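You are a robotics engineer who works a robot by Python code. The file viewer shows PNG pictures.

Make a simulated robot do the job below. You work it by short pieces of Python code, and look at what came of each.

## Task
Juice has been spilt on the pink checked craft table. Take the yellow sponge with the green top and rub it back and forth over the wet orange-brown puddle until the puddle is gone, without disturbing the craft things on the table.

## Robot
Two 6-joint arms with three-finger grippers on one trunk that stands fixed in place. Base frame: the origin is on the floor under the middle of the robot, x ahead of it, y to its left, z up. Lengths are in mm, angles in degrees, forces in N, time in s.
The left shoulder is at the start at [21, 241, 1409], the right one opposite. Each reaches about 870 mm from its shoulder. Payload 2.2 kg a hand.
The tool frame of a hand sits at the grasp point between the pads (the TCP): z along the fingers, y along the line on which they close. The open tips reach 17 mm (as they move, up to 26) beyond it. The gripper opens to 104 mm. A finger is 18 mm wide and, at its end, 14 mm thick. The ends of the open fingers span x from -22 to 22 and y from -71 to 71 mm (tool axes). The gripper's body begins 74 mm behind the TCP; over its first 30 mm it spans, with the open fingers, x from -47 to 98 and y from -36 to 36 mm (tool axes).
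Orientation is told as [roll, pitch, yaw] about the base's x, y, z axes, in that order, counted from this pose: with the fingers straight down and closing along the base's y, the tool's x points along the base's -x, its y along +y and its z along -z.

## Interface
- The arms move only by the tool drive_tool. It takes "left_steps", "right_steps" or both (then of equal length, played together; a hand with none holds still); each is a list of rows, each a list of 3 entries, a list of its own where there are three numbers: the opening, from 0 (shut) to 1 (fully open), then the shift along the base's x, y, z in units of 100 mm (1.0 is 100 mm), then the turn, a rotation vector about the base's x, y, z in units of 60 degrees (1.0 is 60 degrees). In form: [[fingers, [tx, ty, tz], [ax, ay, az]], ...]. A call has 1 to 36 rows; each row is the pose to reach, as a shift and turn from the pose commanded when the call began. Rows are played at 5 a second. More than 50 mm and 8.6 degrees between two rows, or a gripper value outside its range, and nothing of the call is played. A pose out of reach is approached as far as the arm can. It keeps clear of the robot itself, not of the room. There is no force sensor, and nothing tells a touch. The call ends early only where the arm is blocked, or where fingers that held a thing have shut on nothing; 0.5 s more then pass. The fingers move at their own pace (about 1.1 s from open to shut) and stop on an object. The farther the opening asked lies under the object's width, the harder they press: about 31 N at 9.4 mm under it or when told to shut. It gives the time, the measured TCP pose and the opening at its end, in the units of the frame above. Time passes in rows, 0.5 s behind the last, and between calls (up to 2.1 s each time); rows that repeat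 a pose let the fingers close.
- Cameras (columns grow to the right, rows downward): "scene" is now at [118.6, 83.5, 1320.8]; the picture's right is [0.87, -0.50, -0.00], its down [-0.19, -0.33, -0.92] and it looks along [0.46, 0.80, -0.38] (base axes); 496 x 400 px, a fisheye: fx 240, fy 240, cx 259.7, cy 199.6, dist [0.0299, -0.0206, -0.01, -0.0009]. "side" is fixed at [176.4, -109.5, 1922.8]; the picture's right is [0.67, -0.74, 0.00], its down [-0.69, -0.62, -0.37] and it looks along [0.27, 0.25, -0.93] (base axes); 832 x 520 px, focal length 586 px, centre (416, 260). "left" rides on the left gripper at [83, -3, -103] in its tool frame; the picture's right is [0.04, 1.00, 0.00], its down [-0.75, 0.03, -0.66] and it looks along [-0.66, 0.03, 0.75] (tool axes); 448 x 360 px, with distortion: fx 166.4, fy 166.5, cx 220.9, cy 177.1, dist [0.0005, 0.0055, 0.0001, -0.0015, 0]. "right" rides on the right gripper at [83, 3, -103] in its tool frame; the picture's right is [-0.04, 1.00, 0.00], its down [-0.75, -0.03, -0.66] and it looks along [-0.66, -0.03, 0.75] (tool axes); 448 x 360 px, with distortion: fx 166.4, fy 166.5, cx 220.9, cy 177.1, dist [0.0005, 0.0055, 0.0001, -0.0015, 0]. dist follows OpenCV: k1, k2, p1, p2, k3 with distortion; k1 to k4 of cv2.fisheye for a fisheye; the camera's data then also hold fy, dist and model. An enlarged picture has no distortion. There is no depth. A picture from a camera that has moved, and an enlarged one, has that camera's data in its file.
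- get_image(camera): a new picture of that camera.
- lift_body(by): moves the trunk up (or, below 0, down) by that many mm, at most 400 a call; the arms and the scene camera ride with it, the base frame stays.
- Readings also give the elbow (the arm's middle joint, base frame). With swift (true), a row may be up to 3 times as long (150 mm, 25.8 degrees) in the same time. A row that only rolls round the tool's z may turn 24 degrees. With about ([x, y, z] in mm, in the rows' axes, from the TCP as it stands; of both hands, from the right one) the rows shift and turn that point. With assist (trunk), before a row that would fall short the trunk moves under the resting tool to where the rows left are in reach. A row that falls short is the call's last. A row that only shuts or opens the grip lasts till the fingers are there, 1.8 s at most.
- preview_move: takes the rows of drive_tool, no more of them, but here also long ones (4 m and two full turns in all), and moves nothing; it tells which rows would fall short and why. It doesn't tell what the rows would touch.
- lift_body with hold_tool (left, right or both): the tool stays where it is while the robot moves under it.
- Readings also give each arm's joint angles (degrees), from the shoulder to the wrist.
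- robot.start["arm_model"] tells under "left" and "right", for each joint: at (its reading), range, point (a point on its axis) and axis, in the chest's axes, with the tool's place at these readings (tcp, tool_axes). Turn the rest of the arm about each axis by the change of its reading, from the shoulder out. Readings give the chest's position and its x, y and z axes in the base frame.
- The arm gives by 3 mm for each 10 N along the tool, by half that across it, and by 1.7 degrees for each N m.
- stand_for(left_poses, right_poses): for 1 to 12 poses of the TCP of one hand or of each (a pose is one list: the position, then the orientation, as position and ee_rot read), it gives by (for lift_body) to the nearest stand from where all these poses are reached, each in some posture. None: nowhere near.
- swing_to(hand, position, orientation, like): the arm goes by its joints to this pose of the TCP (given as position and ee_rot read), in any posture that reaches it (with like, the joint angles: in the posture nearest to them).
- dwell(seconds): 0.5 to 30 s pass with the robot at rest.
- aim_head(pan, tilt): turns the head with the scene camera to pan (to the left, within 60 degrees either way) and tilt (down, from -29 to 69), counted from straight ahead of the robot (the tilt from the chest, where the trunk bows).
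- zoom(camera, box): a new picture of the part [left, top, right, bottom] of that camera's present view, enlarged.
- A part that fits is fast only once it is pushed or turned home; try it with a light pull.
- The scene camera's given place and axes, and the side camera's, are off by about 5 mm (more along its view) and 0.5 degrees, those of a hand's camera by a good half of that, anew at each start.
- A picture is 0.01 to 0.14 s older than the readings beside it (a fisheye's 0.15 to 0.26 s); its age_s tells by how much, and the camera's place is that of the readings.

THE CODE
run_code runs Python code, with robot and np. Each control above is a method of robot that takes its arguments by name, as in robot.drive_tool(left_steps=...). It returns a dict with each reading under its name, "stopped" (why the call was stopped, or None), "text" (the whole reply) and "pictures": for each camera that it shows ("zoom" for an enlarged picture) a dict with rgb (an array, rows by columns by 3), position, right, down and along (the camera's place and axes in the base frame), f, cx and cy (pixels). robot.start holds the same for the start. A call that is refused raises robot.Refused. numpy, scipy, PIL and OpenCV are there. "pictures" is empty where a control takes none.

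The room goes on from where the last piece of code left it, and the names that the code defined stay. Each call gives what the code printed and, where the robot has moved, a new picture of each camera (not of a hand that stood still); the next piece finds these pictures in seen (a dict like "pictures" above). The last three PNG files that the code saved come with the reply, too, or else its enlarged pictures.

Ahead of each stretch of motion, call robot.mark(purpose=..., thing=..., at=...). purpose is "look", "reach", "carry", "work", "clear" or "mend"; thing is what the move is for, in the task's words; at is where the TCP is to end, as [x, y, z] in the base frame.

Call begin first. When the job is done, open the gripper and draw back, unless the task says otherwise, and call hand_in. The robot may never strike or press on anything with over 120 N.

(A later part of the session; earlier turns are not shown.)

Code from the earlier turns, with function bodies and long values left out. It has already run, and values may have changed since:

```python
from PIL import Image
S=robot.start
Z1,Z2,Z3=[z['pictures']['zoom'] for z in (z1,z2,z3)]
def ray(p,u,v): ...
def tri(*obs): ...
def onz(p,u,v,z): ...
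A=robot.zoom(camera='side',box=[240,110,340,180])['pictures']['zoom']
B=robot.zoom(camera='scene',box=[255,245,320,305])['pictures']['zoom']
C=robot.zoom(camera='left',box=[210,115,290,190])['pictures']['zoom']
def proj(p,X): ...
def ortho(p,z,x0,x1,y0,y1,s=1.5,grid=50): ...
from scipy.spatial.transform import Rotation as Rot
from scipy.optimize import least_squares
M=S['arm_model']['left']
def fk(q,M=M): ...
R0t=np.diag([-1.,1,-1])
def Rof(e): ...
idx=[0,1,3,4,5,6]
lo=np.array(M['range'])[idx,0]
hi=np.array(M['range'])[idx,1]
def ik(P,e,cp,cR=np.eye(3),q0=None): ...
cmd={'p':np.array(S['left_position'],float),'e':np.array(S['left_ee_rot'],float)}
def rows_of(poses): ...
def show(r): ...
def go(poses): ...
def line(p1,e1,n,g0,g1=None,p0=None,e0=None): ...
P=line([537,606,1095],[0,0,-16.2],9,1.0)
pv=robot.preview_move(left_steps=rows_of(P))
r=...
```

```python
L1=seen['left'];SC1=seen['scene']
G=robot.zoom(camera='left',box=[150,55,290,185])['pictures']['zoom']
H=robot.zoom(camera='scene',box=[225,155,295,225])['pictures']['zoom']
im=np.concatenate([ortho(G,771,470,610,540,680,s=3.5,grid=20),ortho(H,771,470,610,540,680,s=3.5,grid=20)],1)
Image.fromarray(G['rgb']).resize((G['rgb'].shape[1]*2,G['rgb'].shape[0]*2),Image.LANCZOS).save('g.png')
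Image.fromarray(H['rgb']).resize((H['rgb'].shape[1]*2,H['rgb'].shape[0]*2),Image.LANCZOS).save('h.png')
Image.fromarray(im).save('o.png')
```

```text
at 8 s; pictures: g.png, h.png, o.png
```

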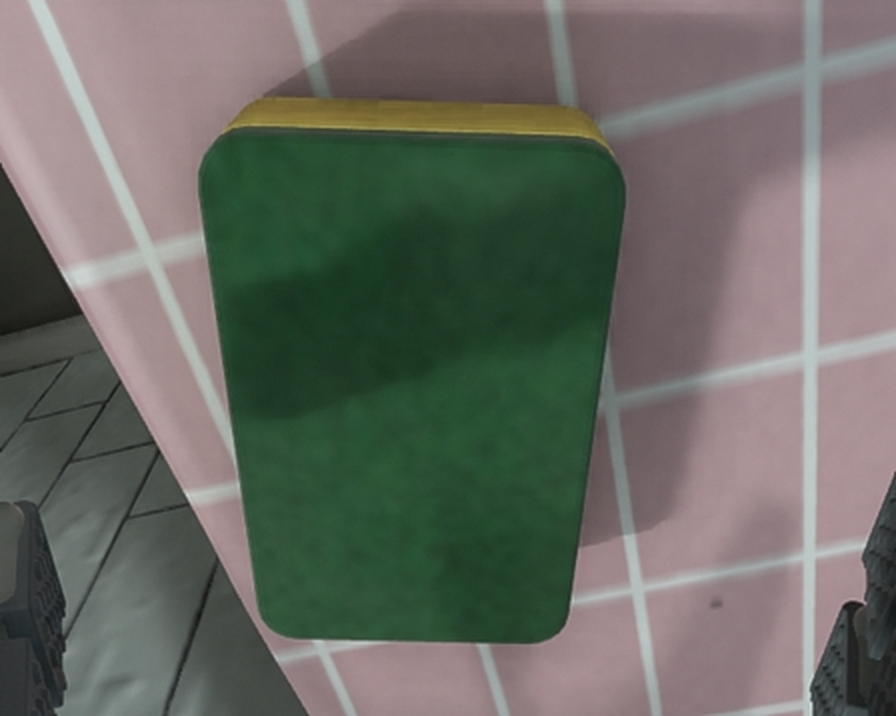

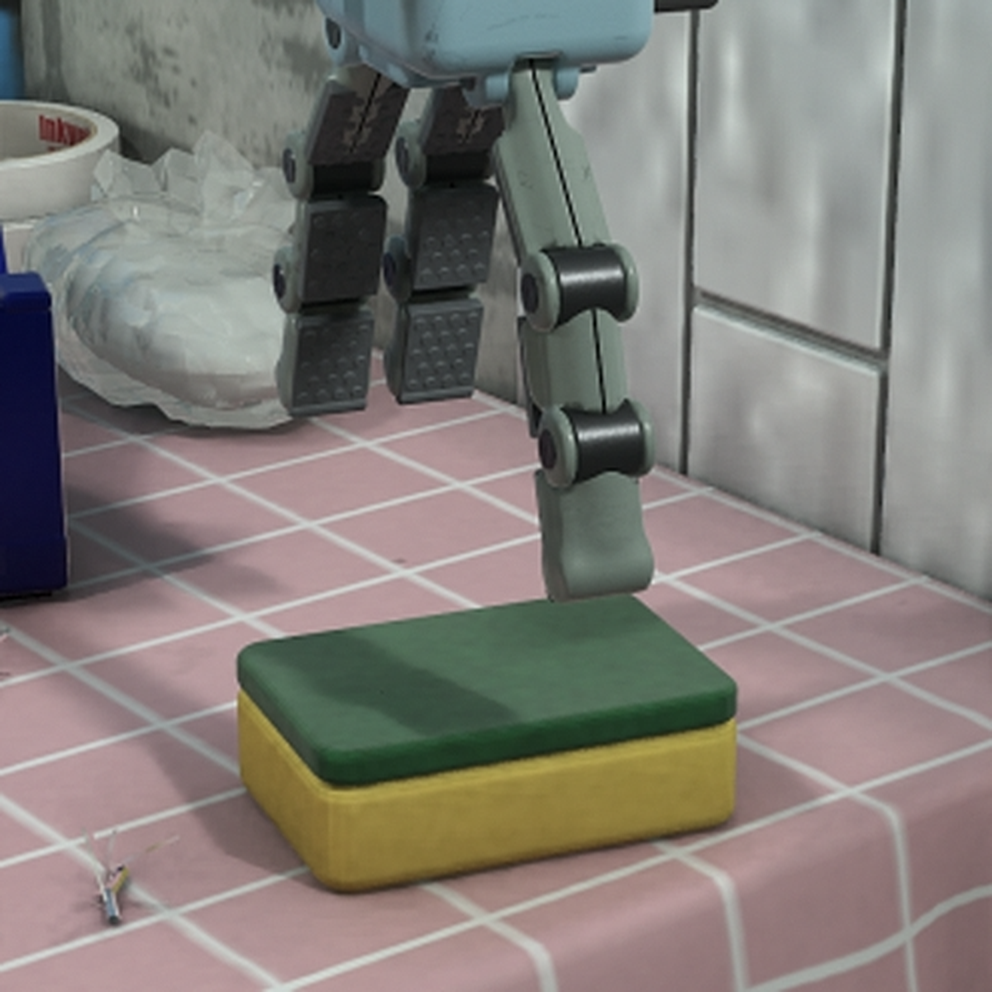

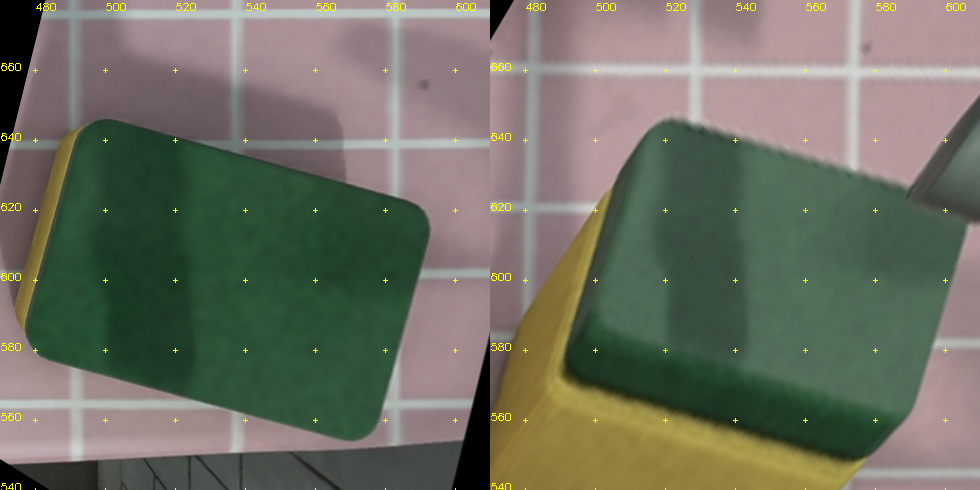

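```python
print('dot GH',tri((G,358,301),(H,199.5,280.5)),'GC',tri((G,358,301),(C,259,291)),'all',tri((G,358,301),(H,199.5,280.5),(A,474,38),(B,301,150),(C,259,291)))
# grid crossings
print('(500,565)',tri((G,75,127.5),(H,244,459),(A,443,440),(B,247,343),(C,124,144)))
print('(500,690)',tri((G,406,36),(H,80,362),(A,58,317),(C,329,151)))
print('(550,690)',tri((G,405,179.5),(H,123,309),(A,176,214),(C,314,221)))
print('(600,690)',tri((G,404,279.5),(H,205,286),(C,302,283)))
for nm,p in (('G',G),('H',H),('A',A),('B',B),('C',C)):
    print(nm,proj(p,np.array([[502,562,740],[502,645,740],[502,687,740],[553,687,740],[603,687,740],[553,645,740],[603,645,740]],float)).round().tolist())
# finger tips
tcp=np.array(r['left_position']);Rt=Rof(r['left_ee_rot'])
tips=np.array([[22,52,17],[4,52,17],[-4,52,17],[-22,52,17],[9,-52,17],[-9,-52,17],[9,-66,17],[-9,-66,17]])@Rt.T+tcp
print((proj(H,tips)*2).round())
print((proj(L1,tips)).round())
```

```text
dot GH (array([576.6, 656.2, 778.5]), [np.float64(6.8), np.float64(6.8)]) GC (array([603.1, 659.1, 753.9]), [np.float64(1.2), np.float64(1.2)]) all (array([595.5, 655.6, 763.2]), [np.float64(2.1), np.float64(21.8), np.float64(11.1), np.float64(14.2), np.float64(1.5)])
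(500,565) (array([502.2, 556.3, 745.2]), [np.float64(5.2), np.float64(11.8), np.float64(4.9), np.float64(0.8), np.float64(5.7)])
(500,690) (array([485.2, 675. , 753.9]), [np.float64(10.9), np.float64(25.2), np.float64(34.8), np.float64(7.3)])
(550,690) (array([521.2, 669.4, 774.3]), [np.float64(14.2), np.float64(12.9), np.float64(25.6), np.float64(7.3)])
(600,690) (array([591.2, 681.9, 759.5]), [np.float64(2.7), np.float64(0.9), np.float64(3.5)])
G [[99.0, 132.0], [298.0, 78.0], [411.0, 47.0], [409.0, 178.0], [408.0, 272.0], [314.0, 200.0], [325.0, 288.0]]
H [[206.0, 464.0], [93.0, 397.0], [43.0, 366.0], [134.0, 340.0], [216.0, 315.0], [186.0, 368.0], [270.0, 341.0]]
A [[445.0, 449.0], [263.0, 295.0], [173.0, 219.0], [291.0, 119.0], [404.0, 22.0], [381.0, 193.0], [494.0, 95.0]]
B [[239.0, 346.0], [141.0, 239.0], [97.0, 191.0], [178.0, 160.0], [253.0, 131.0], [224.0, 205.0], [301.0, 174.0]]
C [[126.0, 146.0], [262.0, 151.0], [331.0, 153.0], [312.0, 222.0], [295.0, 281.0], [248.0, 220.0], [235.0, 279.0]]
[[232. 409.]
 [308. 399.]
 [342. 394.]
 [417. 385.]
 [460. 555.]
 [544. 543.]
 [487. 579.]
 [572. 566.]]
[[287. 138.]
 [281. 157.]
 [278. 165.]
 [273. 180.]
 [157. 148.]
 [162. 166.]
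 [140. 147.]
 [146. 165.]]
at 8 s; pictures: none, as the robot has not moved
```

```python
pts={
 'a':[('G',75,127.5),('H',244,459),('A',443,440),('B',247,343),('C',124,144)],
 'b':[('G',406,36),('H',80,362),('A',176,214),('B',104,191),('C',329,151)],
 'c':[('G',405,179.5),('A',295,115),('B',185,159),('C',314,221)],
 'd':[('G',404,279.5),('A',408,16),('B',260,131),('C',302,283)],
 'dot':[('G',358,301),('A',474,38),('B',301,150),('C',259,291)],
 't1':[('G',314,70),('A',222,231),('B',137,183),('C',282,166)],
 't2':[('G',282,322),('A',487,92),('B',316,152),('C',215,295)],
 't3':[('G',132,319),('A',586,240),('B',369,238),('C',118,269)],
 't4':[('G',99,64),('A',322,384),('B',181,274),('C',175,138)],
 'board':[('Z1',166,317),('Z2',106,210),('Z3',275,62)],
}
views={'G':(G,2),'C':(C,2),'Z3':(Z3,2),'A':(A,0),'Z1':(Z1,0),'B':(B,1),'H':(H,1),'Z2':(Z2,1)}
known=[('H',tips[0],293/2,415/2),('H',tips[1],365/2,408/2),('H',tips[2],400/2,403/2),('H',tips[3],470/2,396/2)]
def adj(p,c):
    Rm=np.stack([p['right'],p['down'],p['along']],1);q=dict(p)
    q['position']=p['position']+Rm@c[:3];R2=Rm@Rot.from_rotvec(c[3:],degrees=True).as_matrix()
    q['right'],q['down'],q['along']=R2.T;return q
names=list(pts)
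X0=np.array([tri(*[(views[v][0],a,b) for v,a,b in pts[n]])[0] for n in names])
sig=np.array([[4,4,6,.4,.4,.4],[4,4,6,.4,.4,.4],[2,2,3,.25,.25,.25]])
def res(x):
    c=x[:18].reshape(3,6);X=x[18:].reshape(-1,3);V={k:adj(p,c[i]) for k,(p,i) in views.items()}
    o=[(c/sig).ravel()]
    for n,Xi in zip(names,X):
        for v,a,b in pts[n]: o.append((proj(V[v],Xi)[0]-[a,b])/(3 if n[0]=='t' else 1.5))
    for v,Xi,a,b in known: o.append((proj(V[v],Xi)[0]-[a,b])/4)
    return np.concatenate(o)
sol=least_squares(res,np.r_[np.zeros(18),X0.ravel()],loss='soft_l1')
CAL=sol.x[:18].reshape(3,6);print(CAL.round(2))
for n,Xi in zip(names,sol.x[18:].reshape(-1,3)):print(n,Xi.round(1))
print(np.abs(sol.fun).max(),sol.fun.std(),sol.x[18:].reshape(-1,3)[5:9].mean(0))
```

```text
[[  1.18   2.6  -11.34  -0.06   0.29  -0.37]
 [-19.75  -3.46 -15.75  -0.14   0.66  -1.92]
 [ -1.09   0.53   8.69  -0.23  -0.56  -0.1 ]]
a [501.5 553.5 746.7]
b [501.8 677.4 744.5]
c [552.3 676.7 746.5]
d [601.9 676.2 748.4]
dot [610.6 653.7 748.3]
t1 [497.5 642.  775.7]
t2 [588.  616.3 780. ]
t3 [571.2 554.4 779.5]
t4 [480.8 579.6 775.2]
board [262.8 665.7 799.3]
4.938077271842051 1.0960477833980848 [534.35275624 598.05999335 777.60643068]
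at 8 s; pictures: none, as the robot has not moved
```

```python
H2=robot.zoom(camera='scene',box=[225,155,295,225])['pictures']['zoom']
print({k:v for k,v in H.items() if k!='rgb'});print({k:v for k,v in H2.items() if k!='rgb'})
views['H']=(H,3)
sig=np.array([[4,4,6,.4,.4,.4],[4,4,6,.4,.4,.4],[2,2,3,.25,.25,.25],[4,4,6,.5,2,1]])
def res(x):
    c=x[:24].reshape(4,6);X=x[24:].reshape(-1,3);V={k:adj(p,c[i]) for k,(p,i) in views.items()}
    o=[(c/sig).ravel()]
    for n,Xi in zip(names,X):
        for v,a,b in pts[n]: o.append((proj(V[v],Xi)[0]-[a,b])/(4 if n[0]=='t' else 1.5))
    for v,Xi,a,b in known: o.append((proj(V[v],Xi)[0]-[a,b])/3)
    o.append((X[:5,2]-X[:5,2].mean())/.3)
    return np.concatenate(o)
sol=least_squares(res,np.r_[np.zeros(24),X0.ravel()])
CAL=sol.x[:24].reshape(4,6);print(CAL.round(2))
for n,Xi in zip(names,sol.x[24:].reshape(-1,3)):print(n,Xi.round(1))
print(np.abs(sol.fun).max(),sol.fun.std(),sol.x[24:].reshape(-1,3)[5:9].mean(0))
```

```text
{'position': array([ 137.4,   75.4, 1055.2]), 'right': array([ 7.840e-01, -6.207e-01, -3.000e-04]), 'down': array([-0.2364, -0.2981, -0.9248]), 'along': array([ 0.574 ,  0.7251, -0.3805]), 'f': 1669.7, 'cx': 245.5, 'cy': 316.8, 'age_s': 0.216}
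{'position': array([ 137.4,   75.4, 1055.2]), 'right': array([ 7.840e-01, -6.207e-01, -3.000e-04]), 'down': array([-0.2364, -0.2981, -0.9248]), 'along': array([ 0.574 ,  0.7251, -0.3805]), 'f': 1669.7, 'cx': 245.5, 'cy': 316.8, 'age_s': 0.216}
[[ 1.3   1.67 -5.27 -0.15  0.08 -0.03]
 [-2.22  1.02 -3.69  0.13  0.06 -0.21]
 [-2.64 -0.16  6.77 -0.26 -0.49 -0.06]
 [-1.2  -1.55  2.37  0.05 -0.94  0.27]]
a [498.9 553.3 749.9]
b [498.9 675.2 749.9]
c [549.5 675.3 749.9]
d [599.6 675.9 749.9]
dot [608.  652.9 749.9]
t1 [495.2 640.8 779.1]
t2 [585.5 615.4 781.6]
t3 [568.4 553.9 781.2]
t4 [478.8 579.  778.2]
board [261.8 658.2 814.7]
3.476439301687113 0.6604064551751059 [531.97083837 597.27335763 780.0095715 ]
at 8 s; pictures: 034_zoom.png
```

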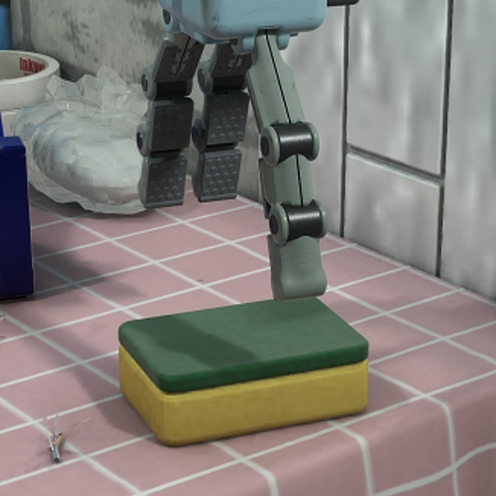

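```python
cmd['p']=np.array(r['left_position'],float);cmd['e']=np.array(r['left_ee_rot'],float)
P=line([532,599.5,783],[0,0,-15.8],6,1.0,0.85)
pv=robot.preview_move(left_steps=rows_of(P));print(pv['text'])
if 'every row' in pv['text']:
    robot.mark(purpose='reach',thing='yellow sponge with the green top',at=[532,599.5,783])
    r=go(P)
    def zoomat(cam,X,half):
        p=robot.get_image(camera=cam)['pictures'][cam];u,v=proj(p,np.array(X,float))[0]
        h,w=p['rgb'].shape[:2]
        return robot.zoom(camera=cam,box=[int(max(0,u-half)),int(max(0,v-half)),int(min(w,u+half)),int(min(h,v+half))])['pictures']['zoom']
    H3=zoomat('scene',[532,600,780],32);A3=zoomat('side',[532,600,780],45)
```

```text
every row is in reach
{'stopped': None, 'clock': 9.0, 'left_position': [532.1, 600.1, 782.2], 'left_ee_rot': [0.0, 0.3, -16.3], 'left_opening': 89.1, 'left_joint angles': [48.2, 38.8, 0.0, 50.0, 27.5, -99.1, -40.2], 'left_elbow': [249.9, 456.2, 971.7], 'chest position': [24.1, -1.3, 1147.9], 'chest axes': [[0.996, 0.0, -0.09], [0.0, 1.0, -0.0], [0.09, 0.0, 0.996]]}
at 9 s; pictures: scene, left, side, 038_zoom.png, 040_zoom.png
```

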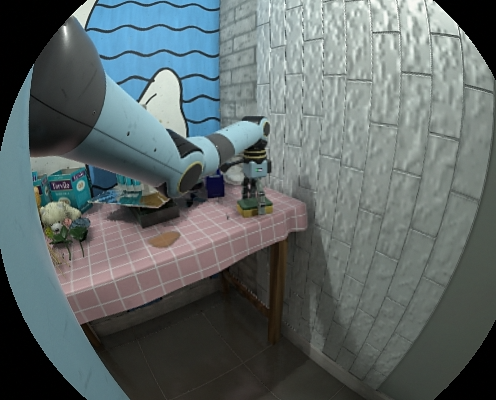

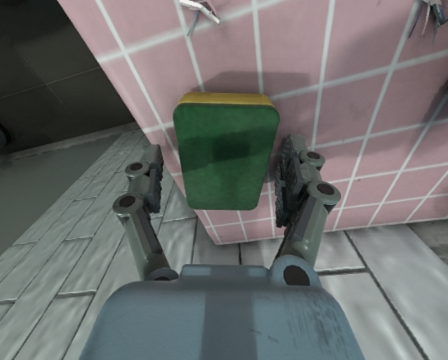

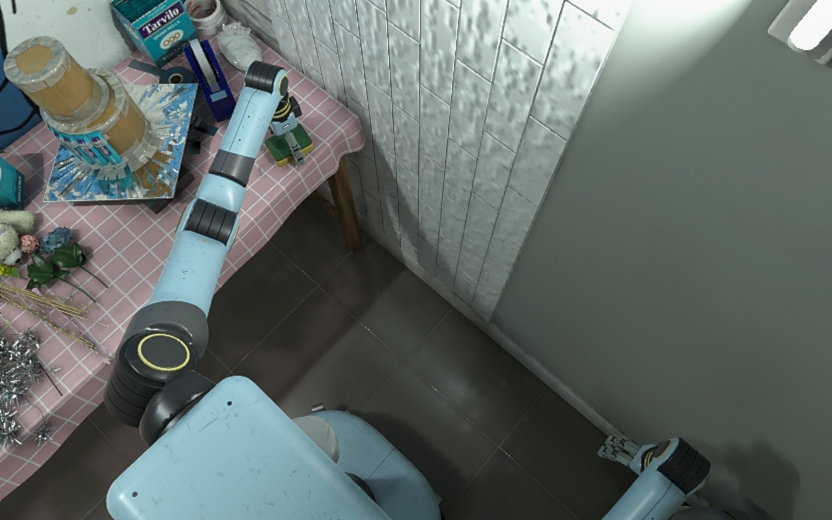

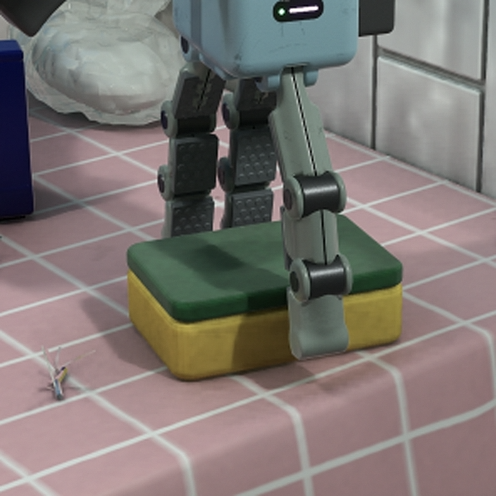

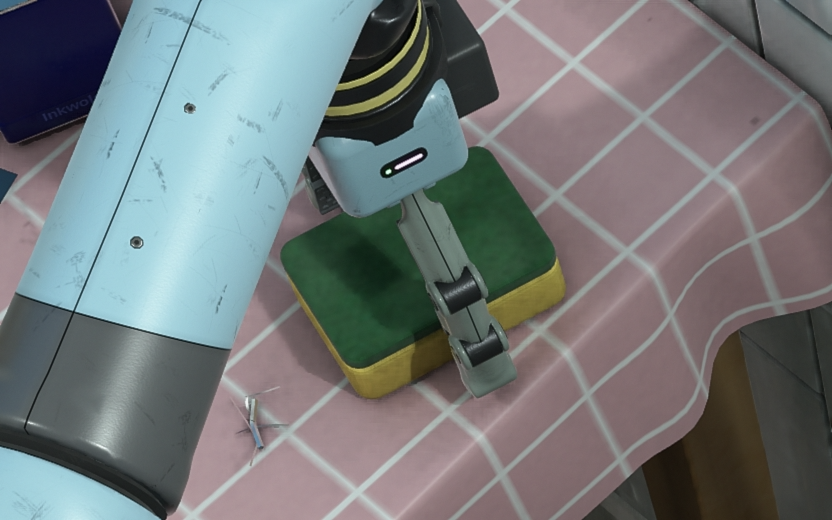

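```python
L2=seen['left']
G2=robot.zoom(camera='left',box=[90,0,370,225])['pictures']['zoom']
print({k:v for k,v in G2.items() if k!='rgb'},{k:v for k,v in G.items() if k!='rgb'})
im=np.concatenate([ortho(G2,780,470,610,540,680,s=3.5,grid=20),ortho(G,780,470,610,540,680,s=3.5,grid=20)],1)
Image.fromarray(im).save('o.png')
im=np.concatenate([ortho(G2,750,430,630,530,730,s=2.5,grid=20),ortho(L1,750,430,630,530,730,s=2.5,grid=20)],1)
Image.fromarray(im).save('o2.png')
Image.fromarray(G2['rgb']).resize((896,720),Image.LANCZOS).save('g.png')
```

```text
{'position': array([450.2, 619.4, 884.4]), 'right': array([2.396e-01, 9.709e-01, 6.000e-04]), 'down': array([ 0.7346, -0.1818,  0.6537]), 'along': array([ 0.6348, -0.1561, -0.7567]), 'f': 266.6, 'cx': 208.7, 'cy': 281.6, 'age_s': 0.051} {'position': array([455.7, 627.7, 938.9]), 'right': array([ 2.384e-01,  9.712e-01, -2.000e-04]), 'down': array([ 0.7332, -0.1799,  0.6558]), 'along': array([ 0.6368, -0.1565, -0.7549]), 'f': 459.4, 'cx': 226.1, 'cy': 336.4, 'age_s': 0.039}
at 9 s; pictures: o.png, o2.png, g.png
```

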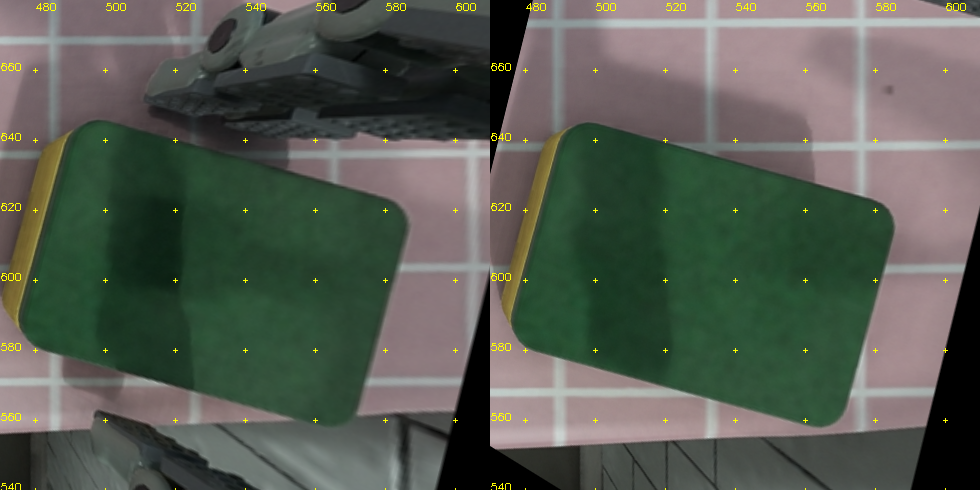

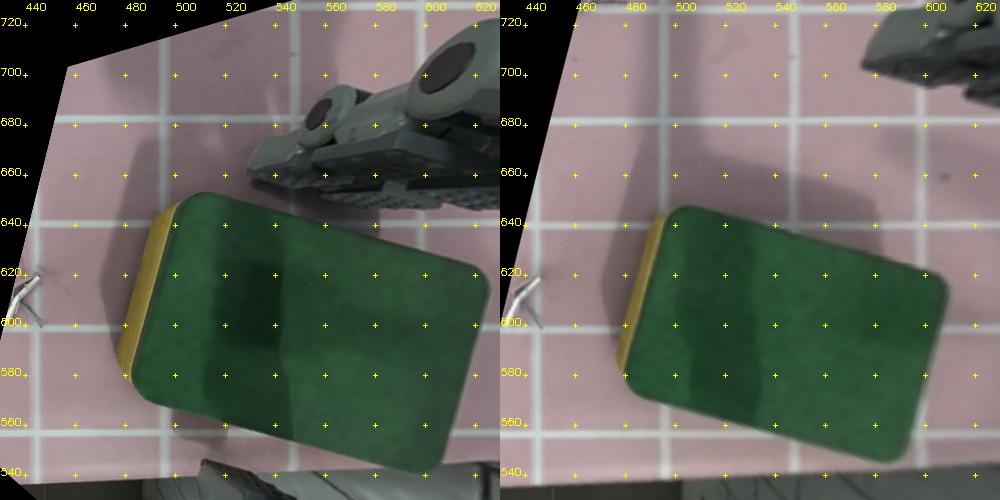

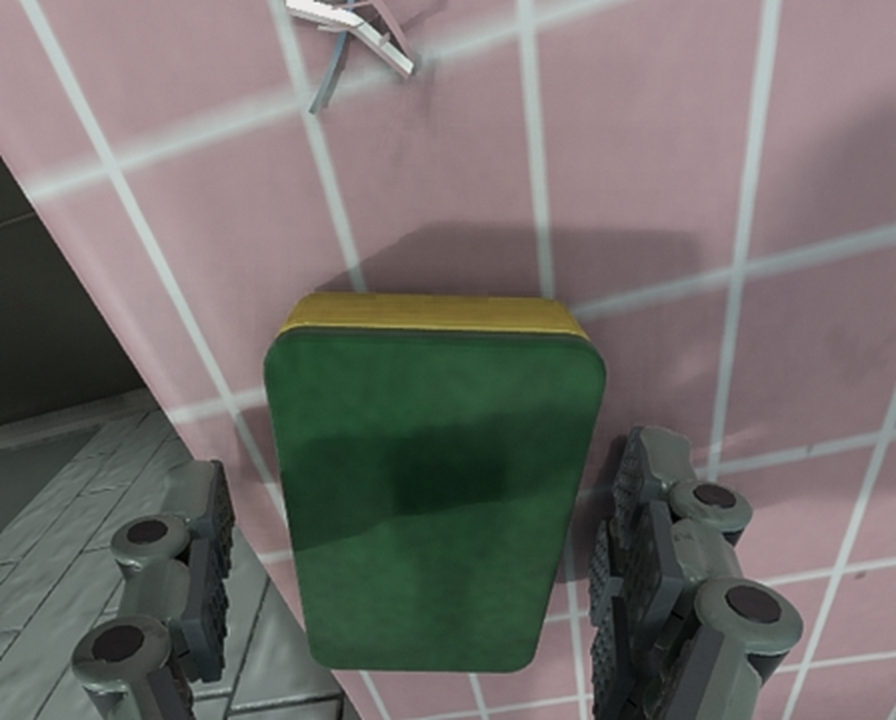

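```python
GR=0.53
robot.mark(purpose='reach',thing='yellow sponge with the green top',at=[532,601.5,783])
pg=[532,601.5,783];eg=[0,0,-15.6]
r=go([(0.75,pg,eg),(GR,pg,eg),(GR,pg,eg)])
H4=zoomat('scene',[532,600,780],32)
```

```text
{'stopped': None, 'clock': 10.7, 'left_position': [532.3, 601.0, 782.3], 'left_ee_rot': [0.1, 0.1, -15.6], 'left_opening': 56.3, 'left_joint angles': [48.6, 38.8, 0.0, 49.3, 27.2, -98.8, -40.1], 'left_elbow': [248.3, 455.9, 974.1], 'chest position': [24.0, -1.4, 1147.9], 'chest axes': [[0.996, 0.0, -0.09], [0.0, 1.0, 0.0], [0.09, 0.0, 0.996]]}
at 11 s; pictures: scene, left, side, 045_zoom.png
```

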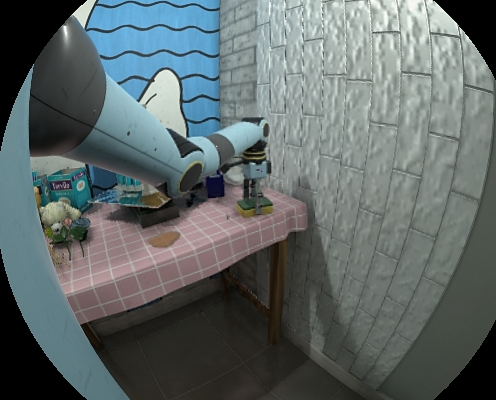

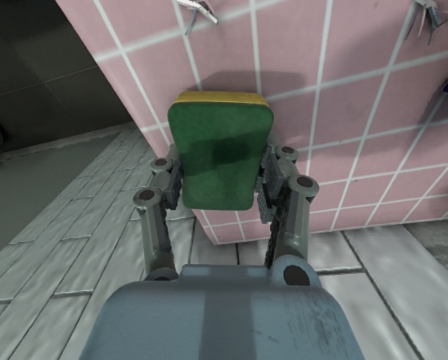

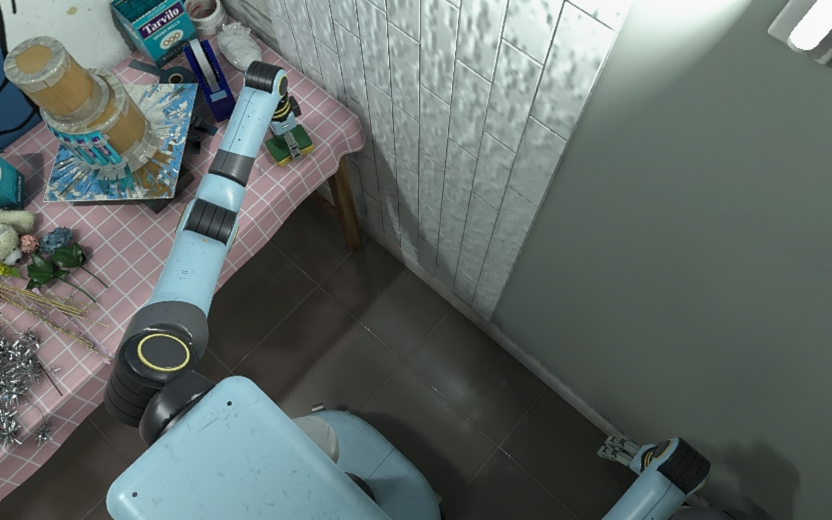

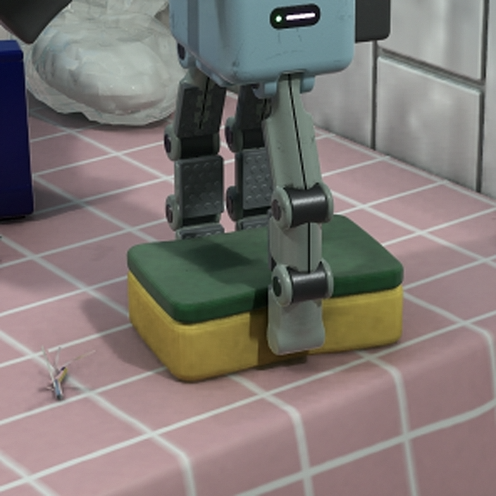

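```python
GR=0.44
robot.mark(purpose='reach',thing='yellow sponge with the green top',at=pg)
r=go([(GR,pg,eg)])
H5=zoomat('scene',[532,600,780],32)
G5=robot.zoom(camera='left',box=[120,60,330,230])['pictures']['zoom']
Zc=adj(Z1,CAL[0]);Zb=adj(Z2,CAL[1])
im=np.concatenate([ortho(Zc,750,150,370,520,740,s=2,grid=20),ortho(Zb,750,150,370,520,740,s=2,grid=20),ortho(Z3,750,150,370,520,740,s=2,grid=20)],1)
Image.fromarray(H5['rgb']).save('h.png');Image.fromarray(G5['rgb']).save('g.png');Image.fromarray(im).save('o.png')
for dz in (-40,-60,-80,-100):
    cp=np.array([5,0,1409.7+dz]);print(dz)
    for P_,e in (([190,610,779],[0,0,90]),([255,610,779],[0,0,90]),([320,610,779],[0,0,90]),([400,600,860],[0,0,50])):
        q,err,el,wr=ik(P_,e,cp,q0=[0,50,0,70,50,-70,30])
        print('  ',P_,q[idx].round().tolist(),err,el.tolist())
```

```text
{'stopped': None, 'clock': 11.8, 'left_position': [532.6, 600.3, 782.0], 'left_ee_rot': [0.1, 0.2, -15.6], 'left_opening': 48.0, 'left_joint angles': [48.8, 38.7, 0.0, 48.9, 27.0, -98.8, -40.2], 'left_elbow': [250.1, 454.8, 975.2], 'chest position': [24.0, -1.4, 1147.9], 'chest axes': [[0.996, 0.0, -0.09], [0.0, 1.0, 0.0], [0.09, 0.0, 0.996]]}
-40
   [190, 610, 779] [-30.0, 56.0, 77.0, 64.0, -54.0, 77.0] 0.0 [-44.0, 527.0, 1190.0]
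   [255, 610, 779] [-14.0, 50.0, 70.0, 56.0, -63.0, 73.0] 0.0 [-0.0, 504.0, 1148.0]
   [320, 610, 779] [2.0, 44.0, 58.0, 48.0, -69.0, 67.0] 0.0 [62.0, 478.0, 1123.0]
   [400, 600, 860] [14.0, 44.0, 61.0, 42.0, -83.0, 31.0] 0.0 [113.0, 477.0, 1135.0]
-60
   [190, 610, 779] [-34.0, 61.0, 81.0, 67.0, -52.0, 80.0] 0.0 [-44.0, 542.0, 1196.0]
   [255, 610, 779] [-17.0, 53.0, 74.0, 59.0, -64.0, 76.0] 0.0 [-7.0, 517.0, 1145.0]
   [320, 610, 779] [-1.0, 46.0, 64.0, 50.0, -71.0, 70.0] 0.0 [52.0, 489.0, 1112.0]
   [400, 600, 860] [13.0, 45.0, 65.0, 44.0, -85.0, 32.0] 0.0 [107.0, 486.0, 1122.0]
-80
   [190, 610, 779] [-40.0, 67.0, 85.0, 71.0, -49.0, 84.0] 0.0 [-37.0, 557.0, 1208.0]
   [255, 610, 779] [-20.0, 57.0, 78.0, 62.0, -64.0, 79.0] 0.0 [-12.0, 530.0, 1145.0]
   [320, 610, 779] [-3.0, 49.0, 68.0, 52.0, -73.0, 73.0] 0.0 [43.0, 499.0, 1103.0]
   [400, 600, 860] [12.0, 47.0, 68.0, 46.0, -87.0, 34.0] 0.0 [102.0, 494.0, 1109.0]
-100
   [190, 610, 779] [-47.0, 76.0, 89.0, 77.0, -42.0, 88.0] 0.0 [-18.0, 573.0, 1230.0]
   [255, 610, 779] [-24.0, 62.0, 82.0, 65.0, -62.0, 82.0] 0.0 [-13.0, 543.0, 1149.0]
   [320, 610, 779] [-5.0, 52.0, 72.0, 54.0, -74.0, 75.0] 0.0 [36.0, 510.0, 1095.0]
   [400, 600, 860] [11.0, 50.0, 72.0, 48.0, -89.0, 36.0] 0.0 [98.0, 502.0, 1097.0]
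at 12 s; pictures: scene, left, side, h.png, g.png, o.png
```

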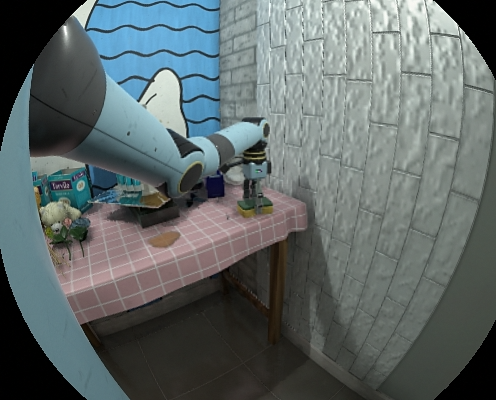

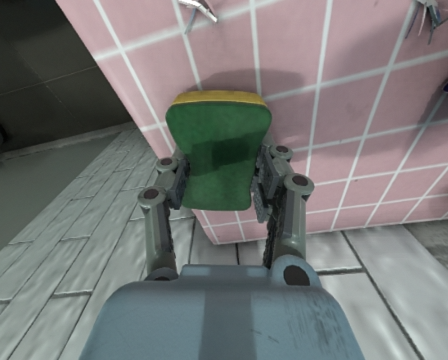

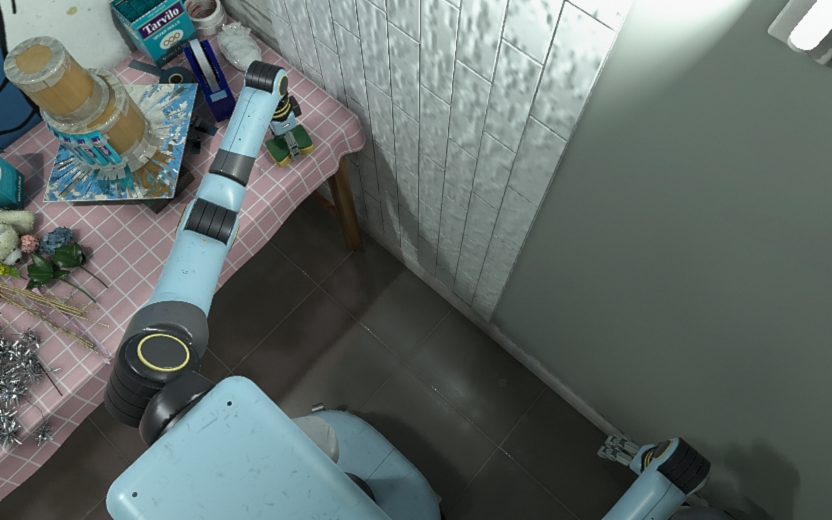

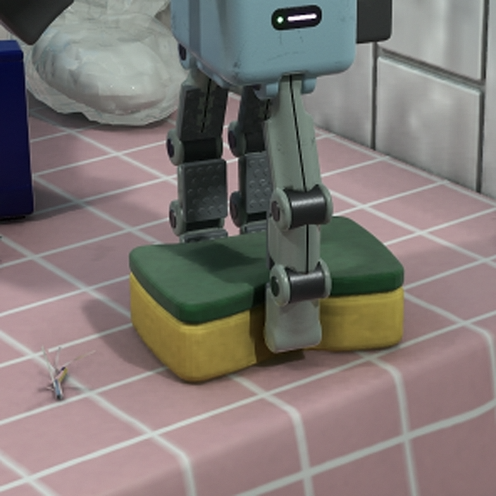

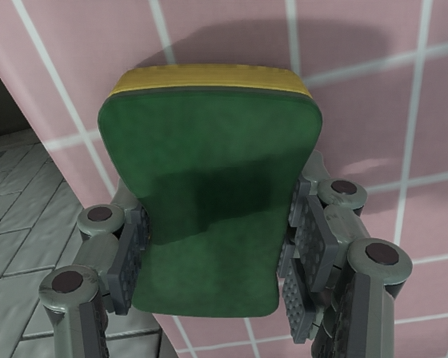

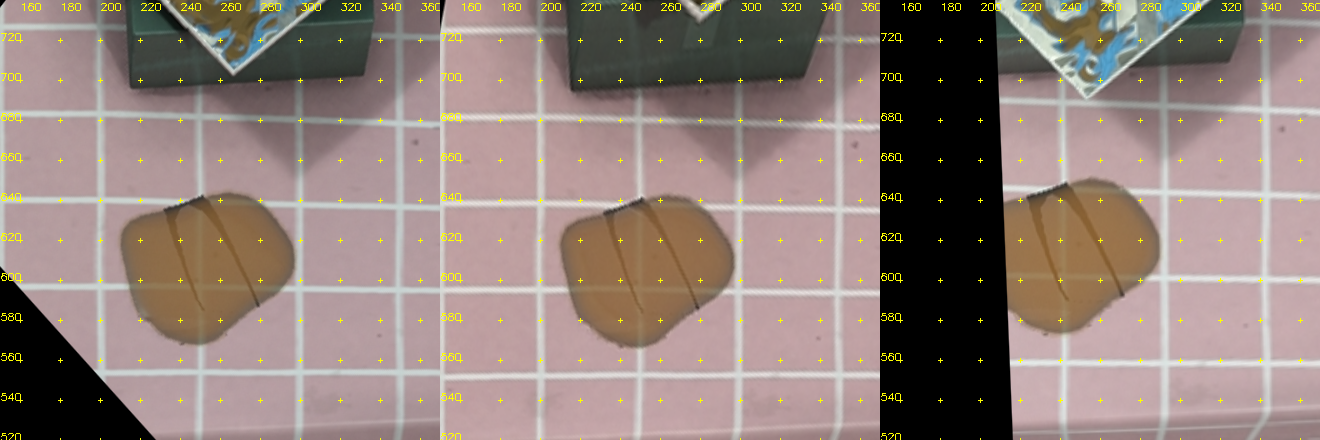

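```python
robot.mark(purpose='carry',thing='yellow sponge with the green top',at=[305,607,803])
r=robot.lift_body(by=190);show(r)
cmd['p']=np.array(r['left_position'],float);cmd['e']=np.array(r['left_ee_rot'],float)
def trap(n,k=2):
    v=np.ones(n)
    for i in range(k): v[i]=v[-1-i]=(i+1)/(k+1)
    return np.cumsum(v)/v.sum()
def bez(ps,s):
    ps=[np.array(p,float) for p in ps]
    while len(ps)>1: ps=[a+(b-a)*s for a,b in zip(ps,ps[1:])]
    return ps[0]
sp=trap(18,3);se=np.r_[trap(15,2),1,1,1]
p0=cmd['p'].copy();e0=cmd['e'].copy();ew=np.array([0,0,90.])
P=[(GR,bez([p0,[420,585,p0[2]-20],[305,595,900],[305,607,803]],a),e0+(ew-e0)*b) for a,b in zip(sp,se)]
pv=robot.preview_move(left_steps=rows_of(P));print(pv['text'])
if r['stopped'] is None and r['left_opening']>46.5 and 'every row' in pv['text']:
    r=go(P)
    H6=zoomat('scene',[280,610,790],50);A6=zoomat('side',[280,610,780],70)
```

```text
{'stopped': None, 'clock': 14.8, 'left_position': [531.7, 599.7, 969.7], 'left_ee_rot': [0.1, 0.1, -15.5], 'left_opening': 48.0, 'left_joint angles': [50.4, 36.3, 0.0, 40.2, 22.6, -95.4, -42.7], 'left_elbow': [254.6, 446.0, 1181.6], 'chest position': [3.6, -0.3, 1337.1], 'chest axes': [[1.0, 0.0, -0.014], [0.0, 1.0, -0.0], [0.014, 0.0, 1.0]]}
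every row is in reach
{'stopped': None, 'clock': 18.8, 'left_position': [305.4, 607.3, 805.2], 'left_ee_rot': [-0.1, -0.2, 89.9], 'left_opening': 48.0, 'left_joint angles': [-8.2, 53.2, 0.0, 74.9, 56.1, -72.2, 77.1], 'left_elbow': [20.9, 514.7, 1129.3], 'chest position': [3.3, -0.2, 1337.2], 'chest axes': [[1.0, 0.0, -0.014], [0.0, 1.0, -0.0], [0.014, 0.0, 1.0]]}
at 19 s; pictures: scene, right, left, side, 056_zoom.png, 058_zoom.png
```

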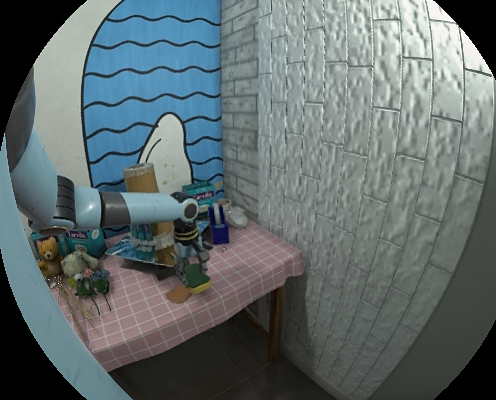

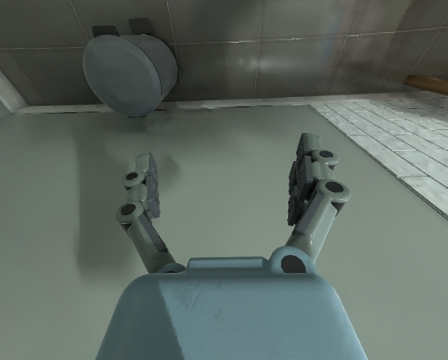

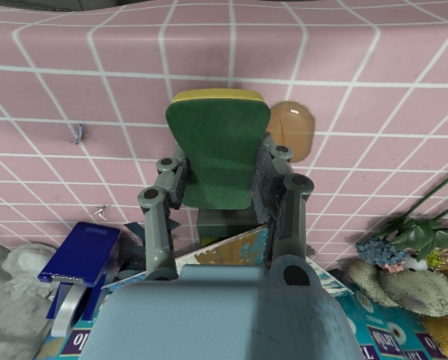

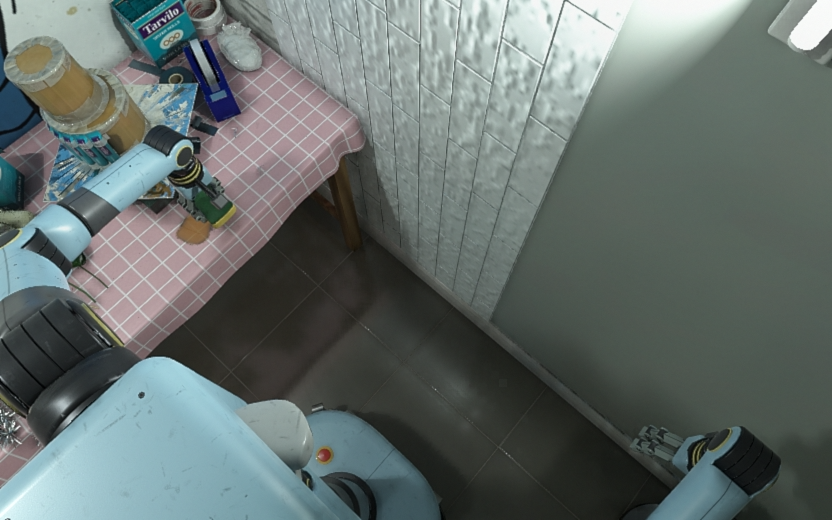

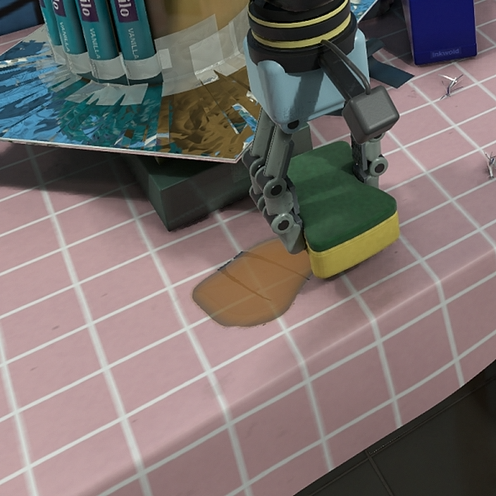

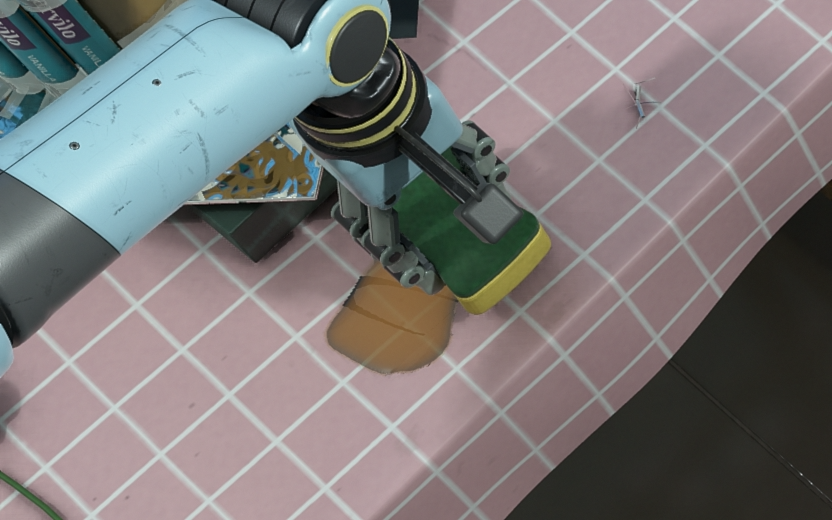

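```python
L3=seen['left']
G6=robot.zoom(camera='left',box=[150,150,350,290])['pictures']['zoom']
Image.fromarray(G6['rgb']).resize((G6['rgb'].shape[1]*2,G6['rgb'].shape[0]*2),Image.LANCZOS).save('g.png')
im=np.concatenate([ortho(L3,750,130,430,500,740,s=2,grid=20),ortho(Zc,750,130,430,500,740,s=2,grid=20)],1)
Image.fromarray(im).save('o.png')
print(tri((L3,270,224),(adj(A6,CAL[0]),318,200)))
H7=zoomat('scene',[295,607,785],25);Image.fromarray(H7['rgb']).save('h.png')
```

```text
(array([261. , 648.3, 826. ]), [np.float64(0.3), np.float64(0.3)])
at 19 s; pictures: g.png, o.png, h.png
```

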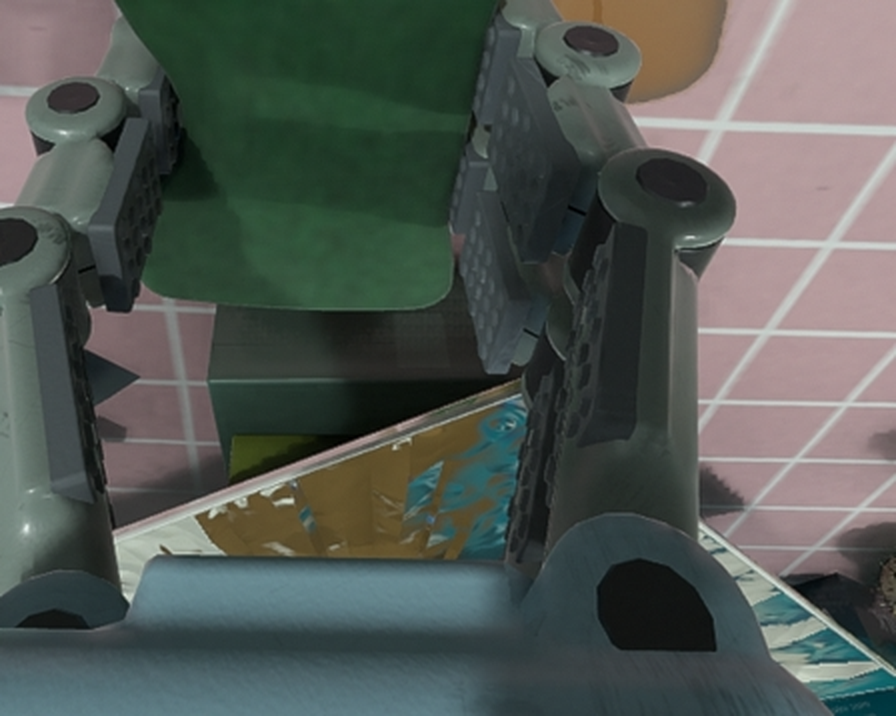

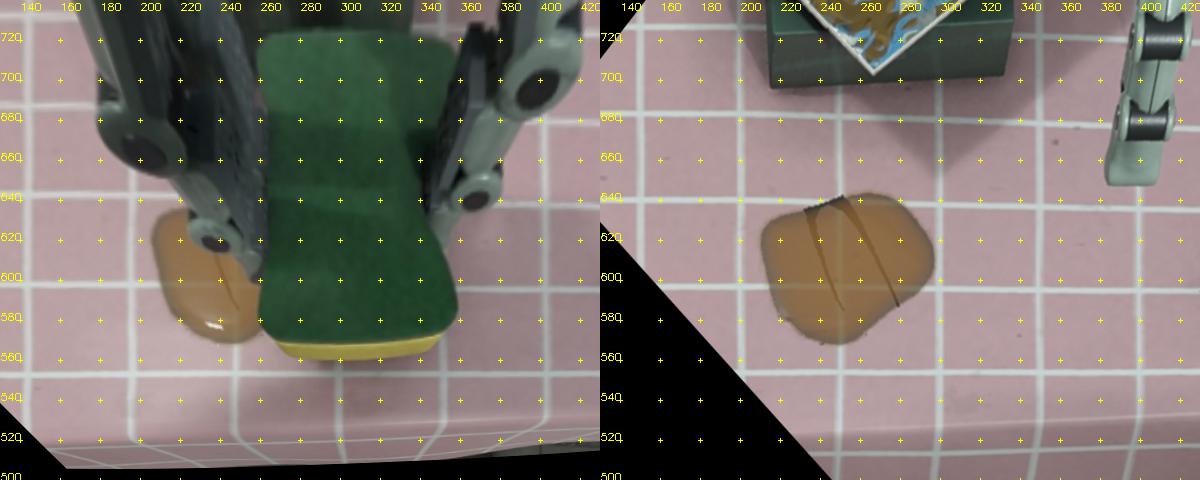

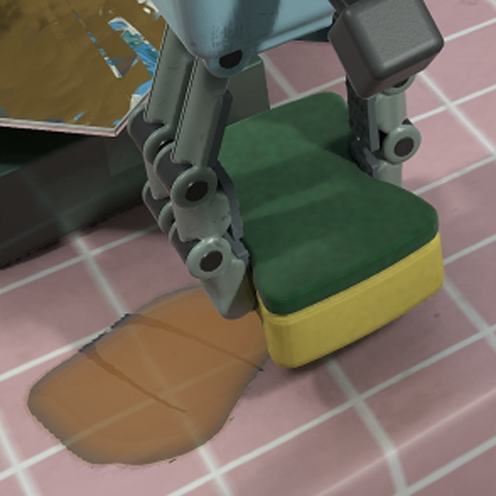

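```python
print(tri((G6,537.6/2,388.7/2),(adj(A6,CAL[0]),318,200),(adj(H7,CAL[1]),114,133),(Z3,275,62)))
cmd['p']=np.array([305.3,607.2,805.0])
ZW=778.5;YW=606
P=line([305,YW,ZW],ew,4,GR)
x=305
for i in range(6):
    xn=200 if i%2==0 else 305
    P+=line([xn,YW,ZW],ew,5,GR,p0=[x,YW,ZW],e0=ew);x=xn
pv=robot.preview_move(left_steps=rows_of(P));print(pv['text'])
if 'every row' in pv['text']:
    robot.mark(purpose='work',thing='wet orange-brown puddle',at=[305,YW,ZW])
    r=go(P)
    H8=zoomat('scene',[270,610,770],35);A8=zoomat('side',[280,610,780],70)
```

```text
(array([258.6, 659.3, 817.3]), [np.float64(4.0), np.float64(5.2), np.float64(4.9), np.float64(6.6)])
every row is in reach
{'stopped': None, 'clock': 26.0, 'left_position': [304.4, 604.7, 780.2], 'left_ee_rot': [0.3, -0.2, 89.9], 'left_opening': 48.0, 'left_joint angles': [-5.3, 49.2, 0.0, 69.8, 52.6, -71.4, 73.8], 'left_elbow': [30.9, 502.7, 1113.7], 'chest position': [3.8, -1.2, 1338.1], 'chest axes': [[1.0, 0.0, -0.013], [0.0, 1.0, 0.0], [0.013, -0.0, 1.0]]}
at 26 s; pictures: scene, left, side, 066_zoom.png, 068_zoom.png
```

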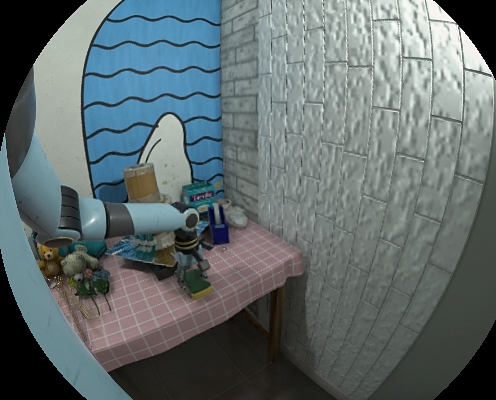

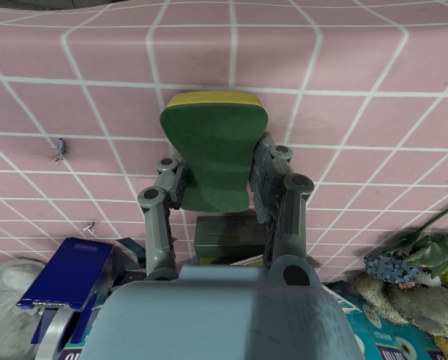

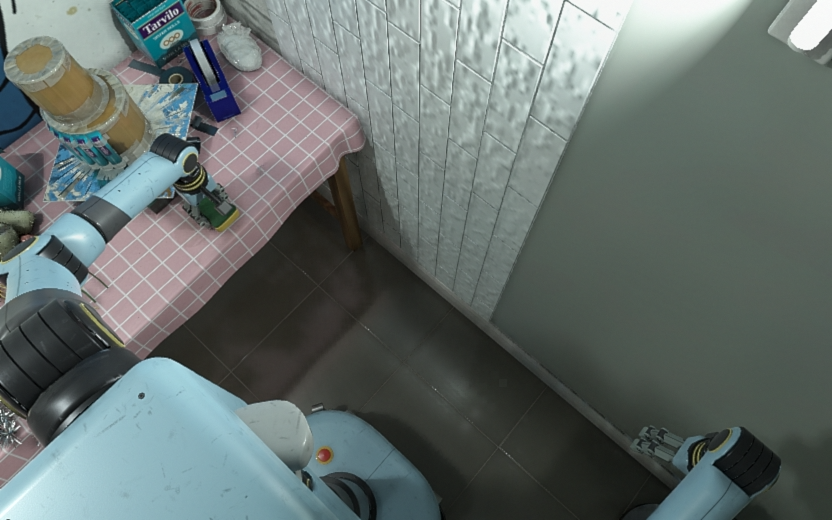

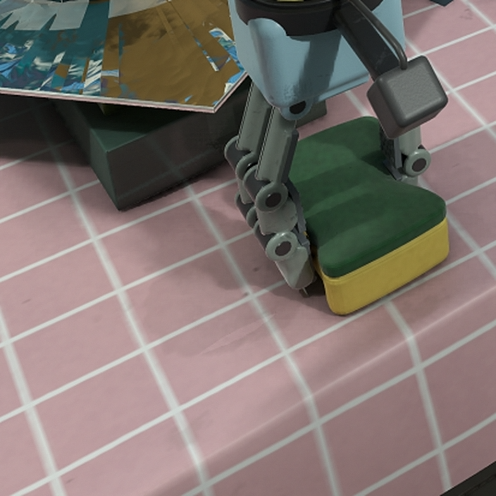

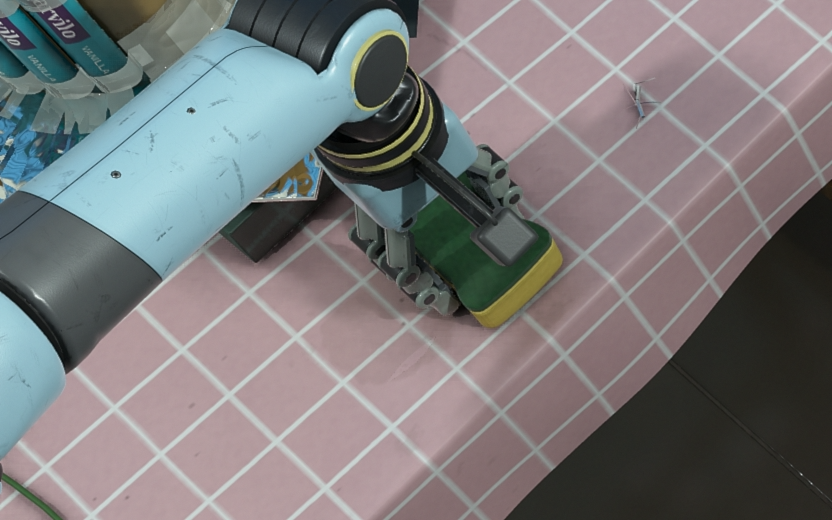

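```python
def avgzoom(cam,box,n=6):
    ps=[robot.zoom(camera=cam,box=box)['pictures']['zoom'] for _ in range(n)]
    p=dict(ps[0]);p['rgb']=np.mean([q['rgb'].astype(float) for q in ps],0).round().astype(np.uint8);return p
A9=avgzoom('side',[160,195,240,260]);H9=avgzoom('scene',[150,270,210,320]);G9=avgzoom('left',[240,80,360,200])
ims=[ortho(p,750,150,350,530,690,s=2.4,grid=20) for p in (adj(A9,CAL[0]),adj(H9,CAL[1]),G9)]
def enh(im):
    m=np.median(im.reshape(-1,3),0);return np.clip((im.astype(float)-m)*4+128,0,255).astype(np.uint8)
Image.fromarray(np.concatenate([np.concatenate(ims,1),np.concatenate([enh(i) for i in ims],1)],0)).save('o.png')
Image.fromarray(A9['rgb']).save('a.png');Image.fromarray(G9['rgb']).save('g.png')
```

```text
at 26 s; pictures: o.png, a.png, g.png
```

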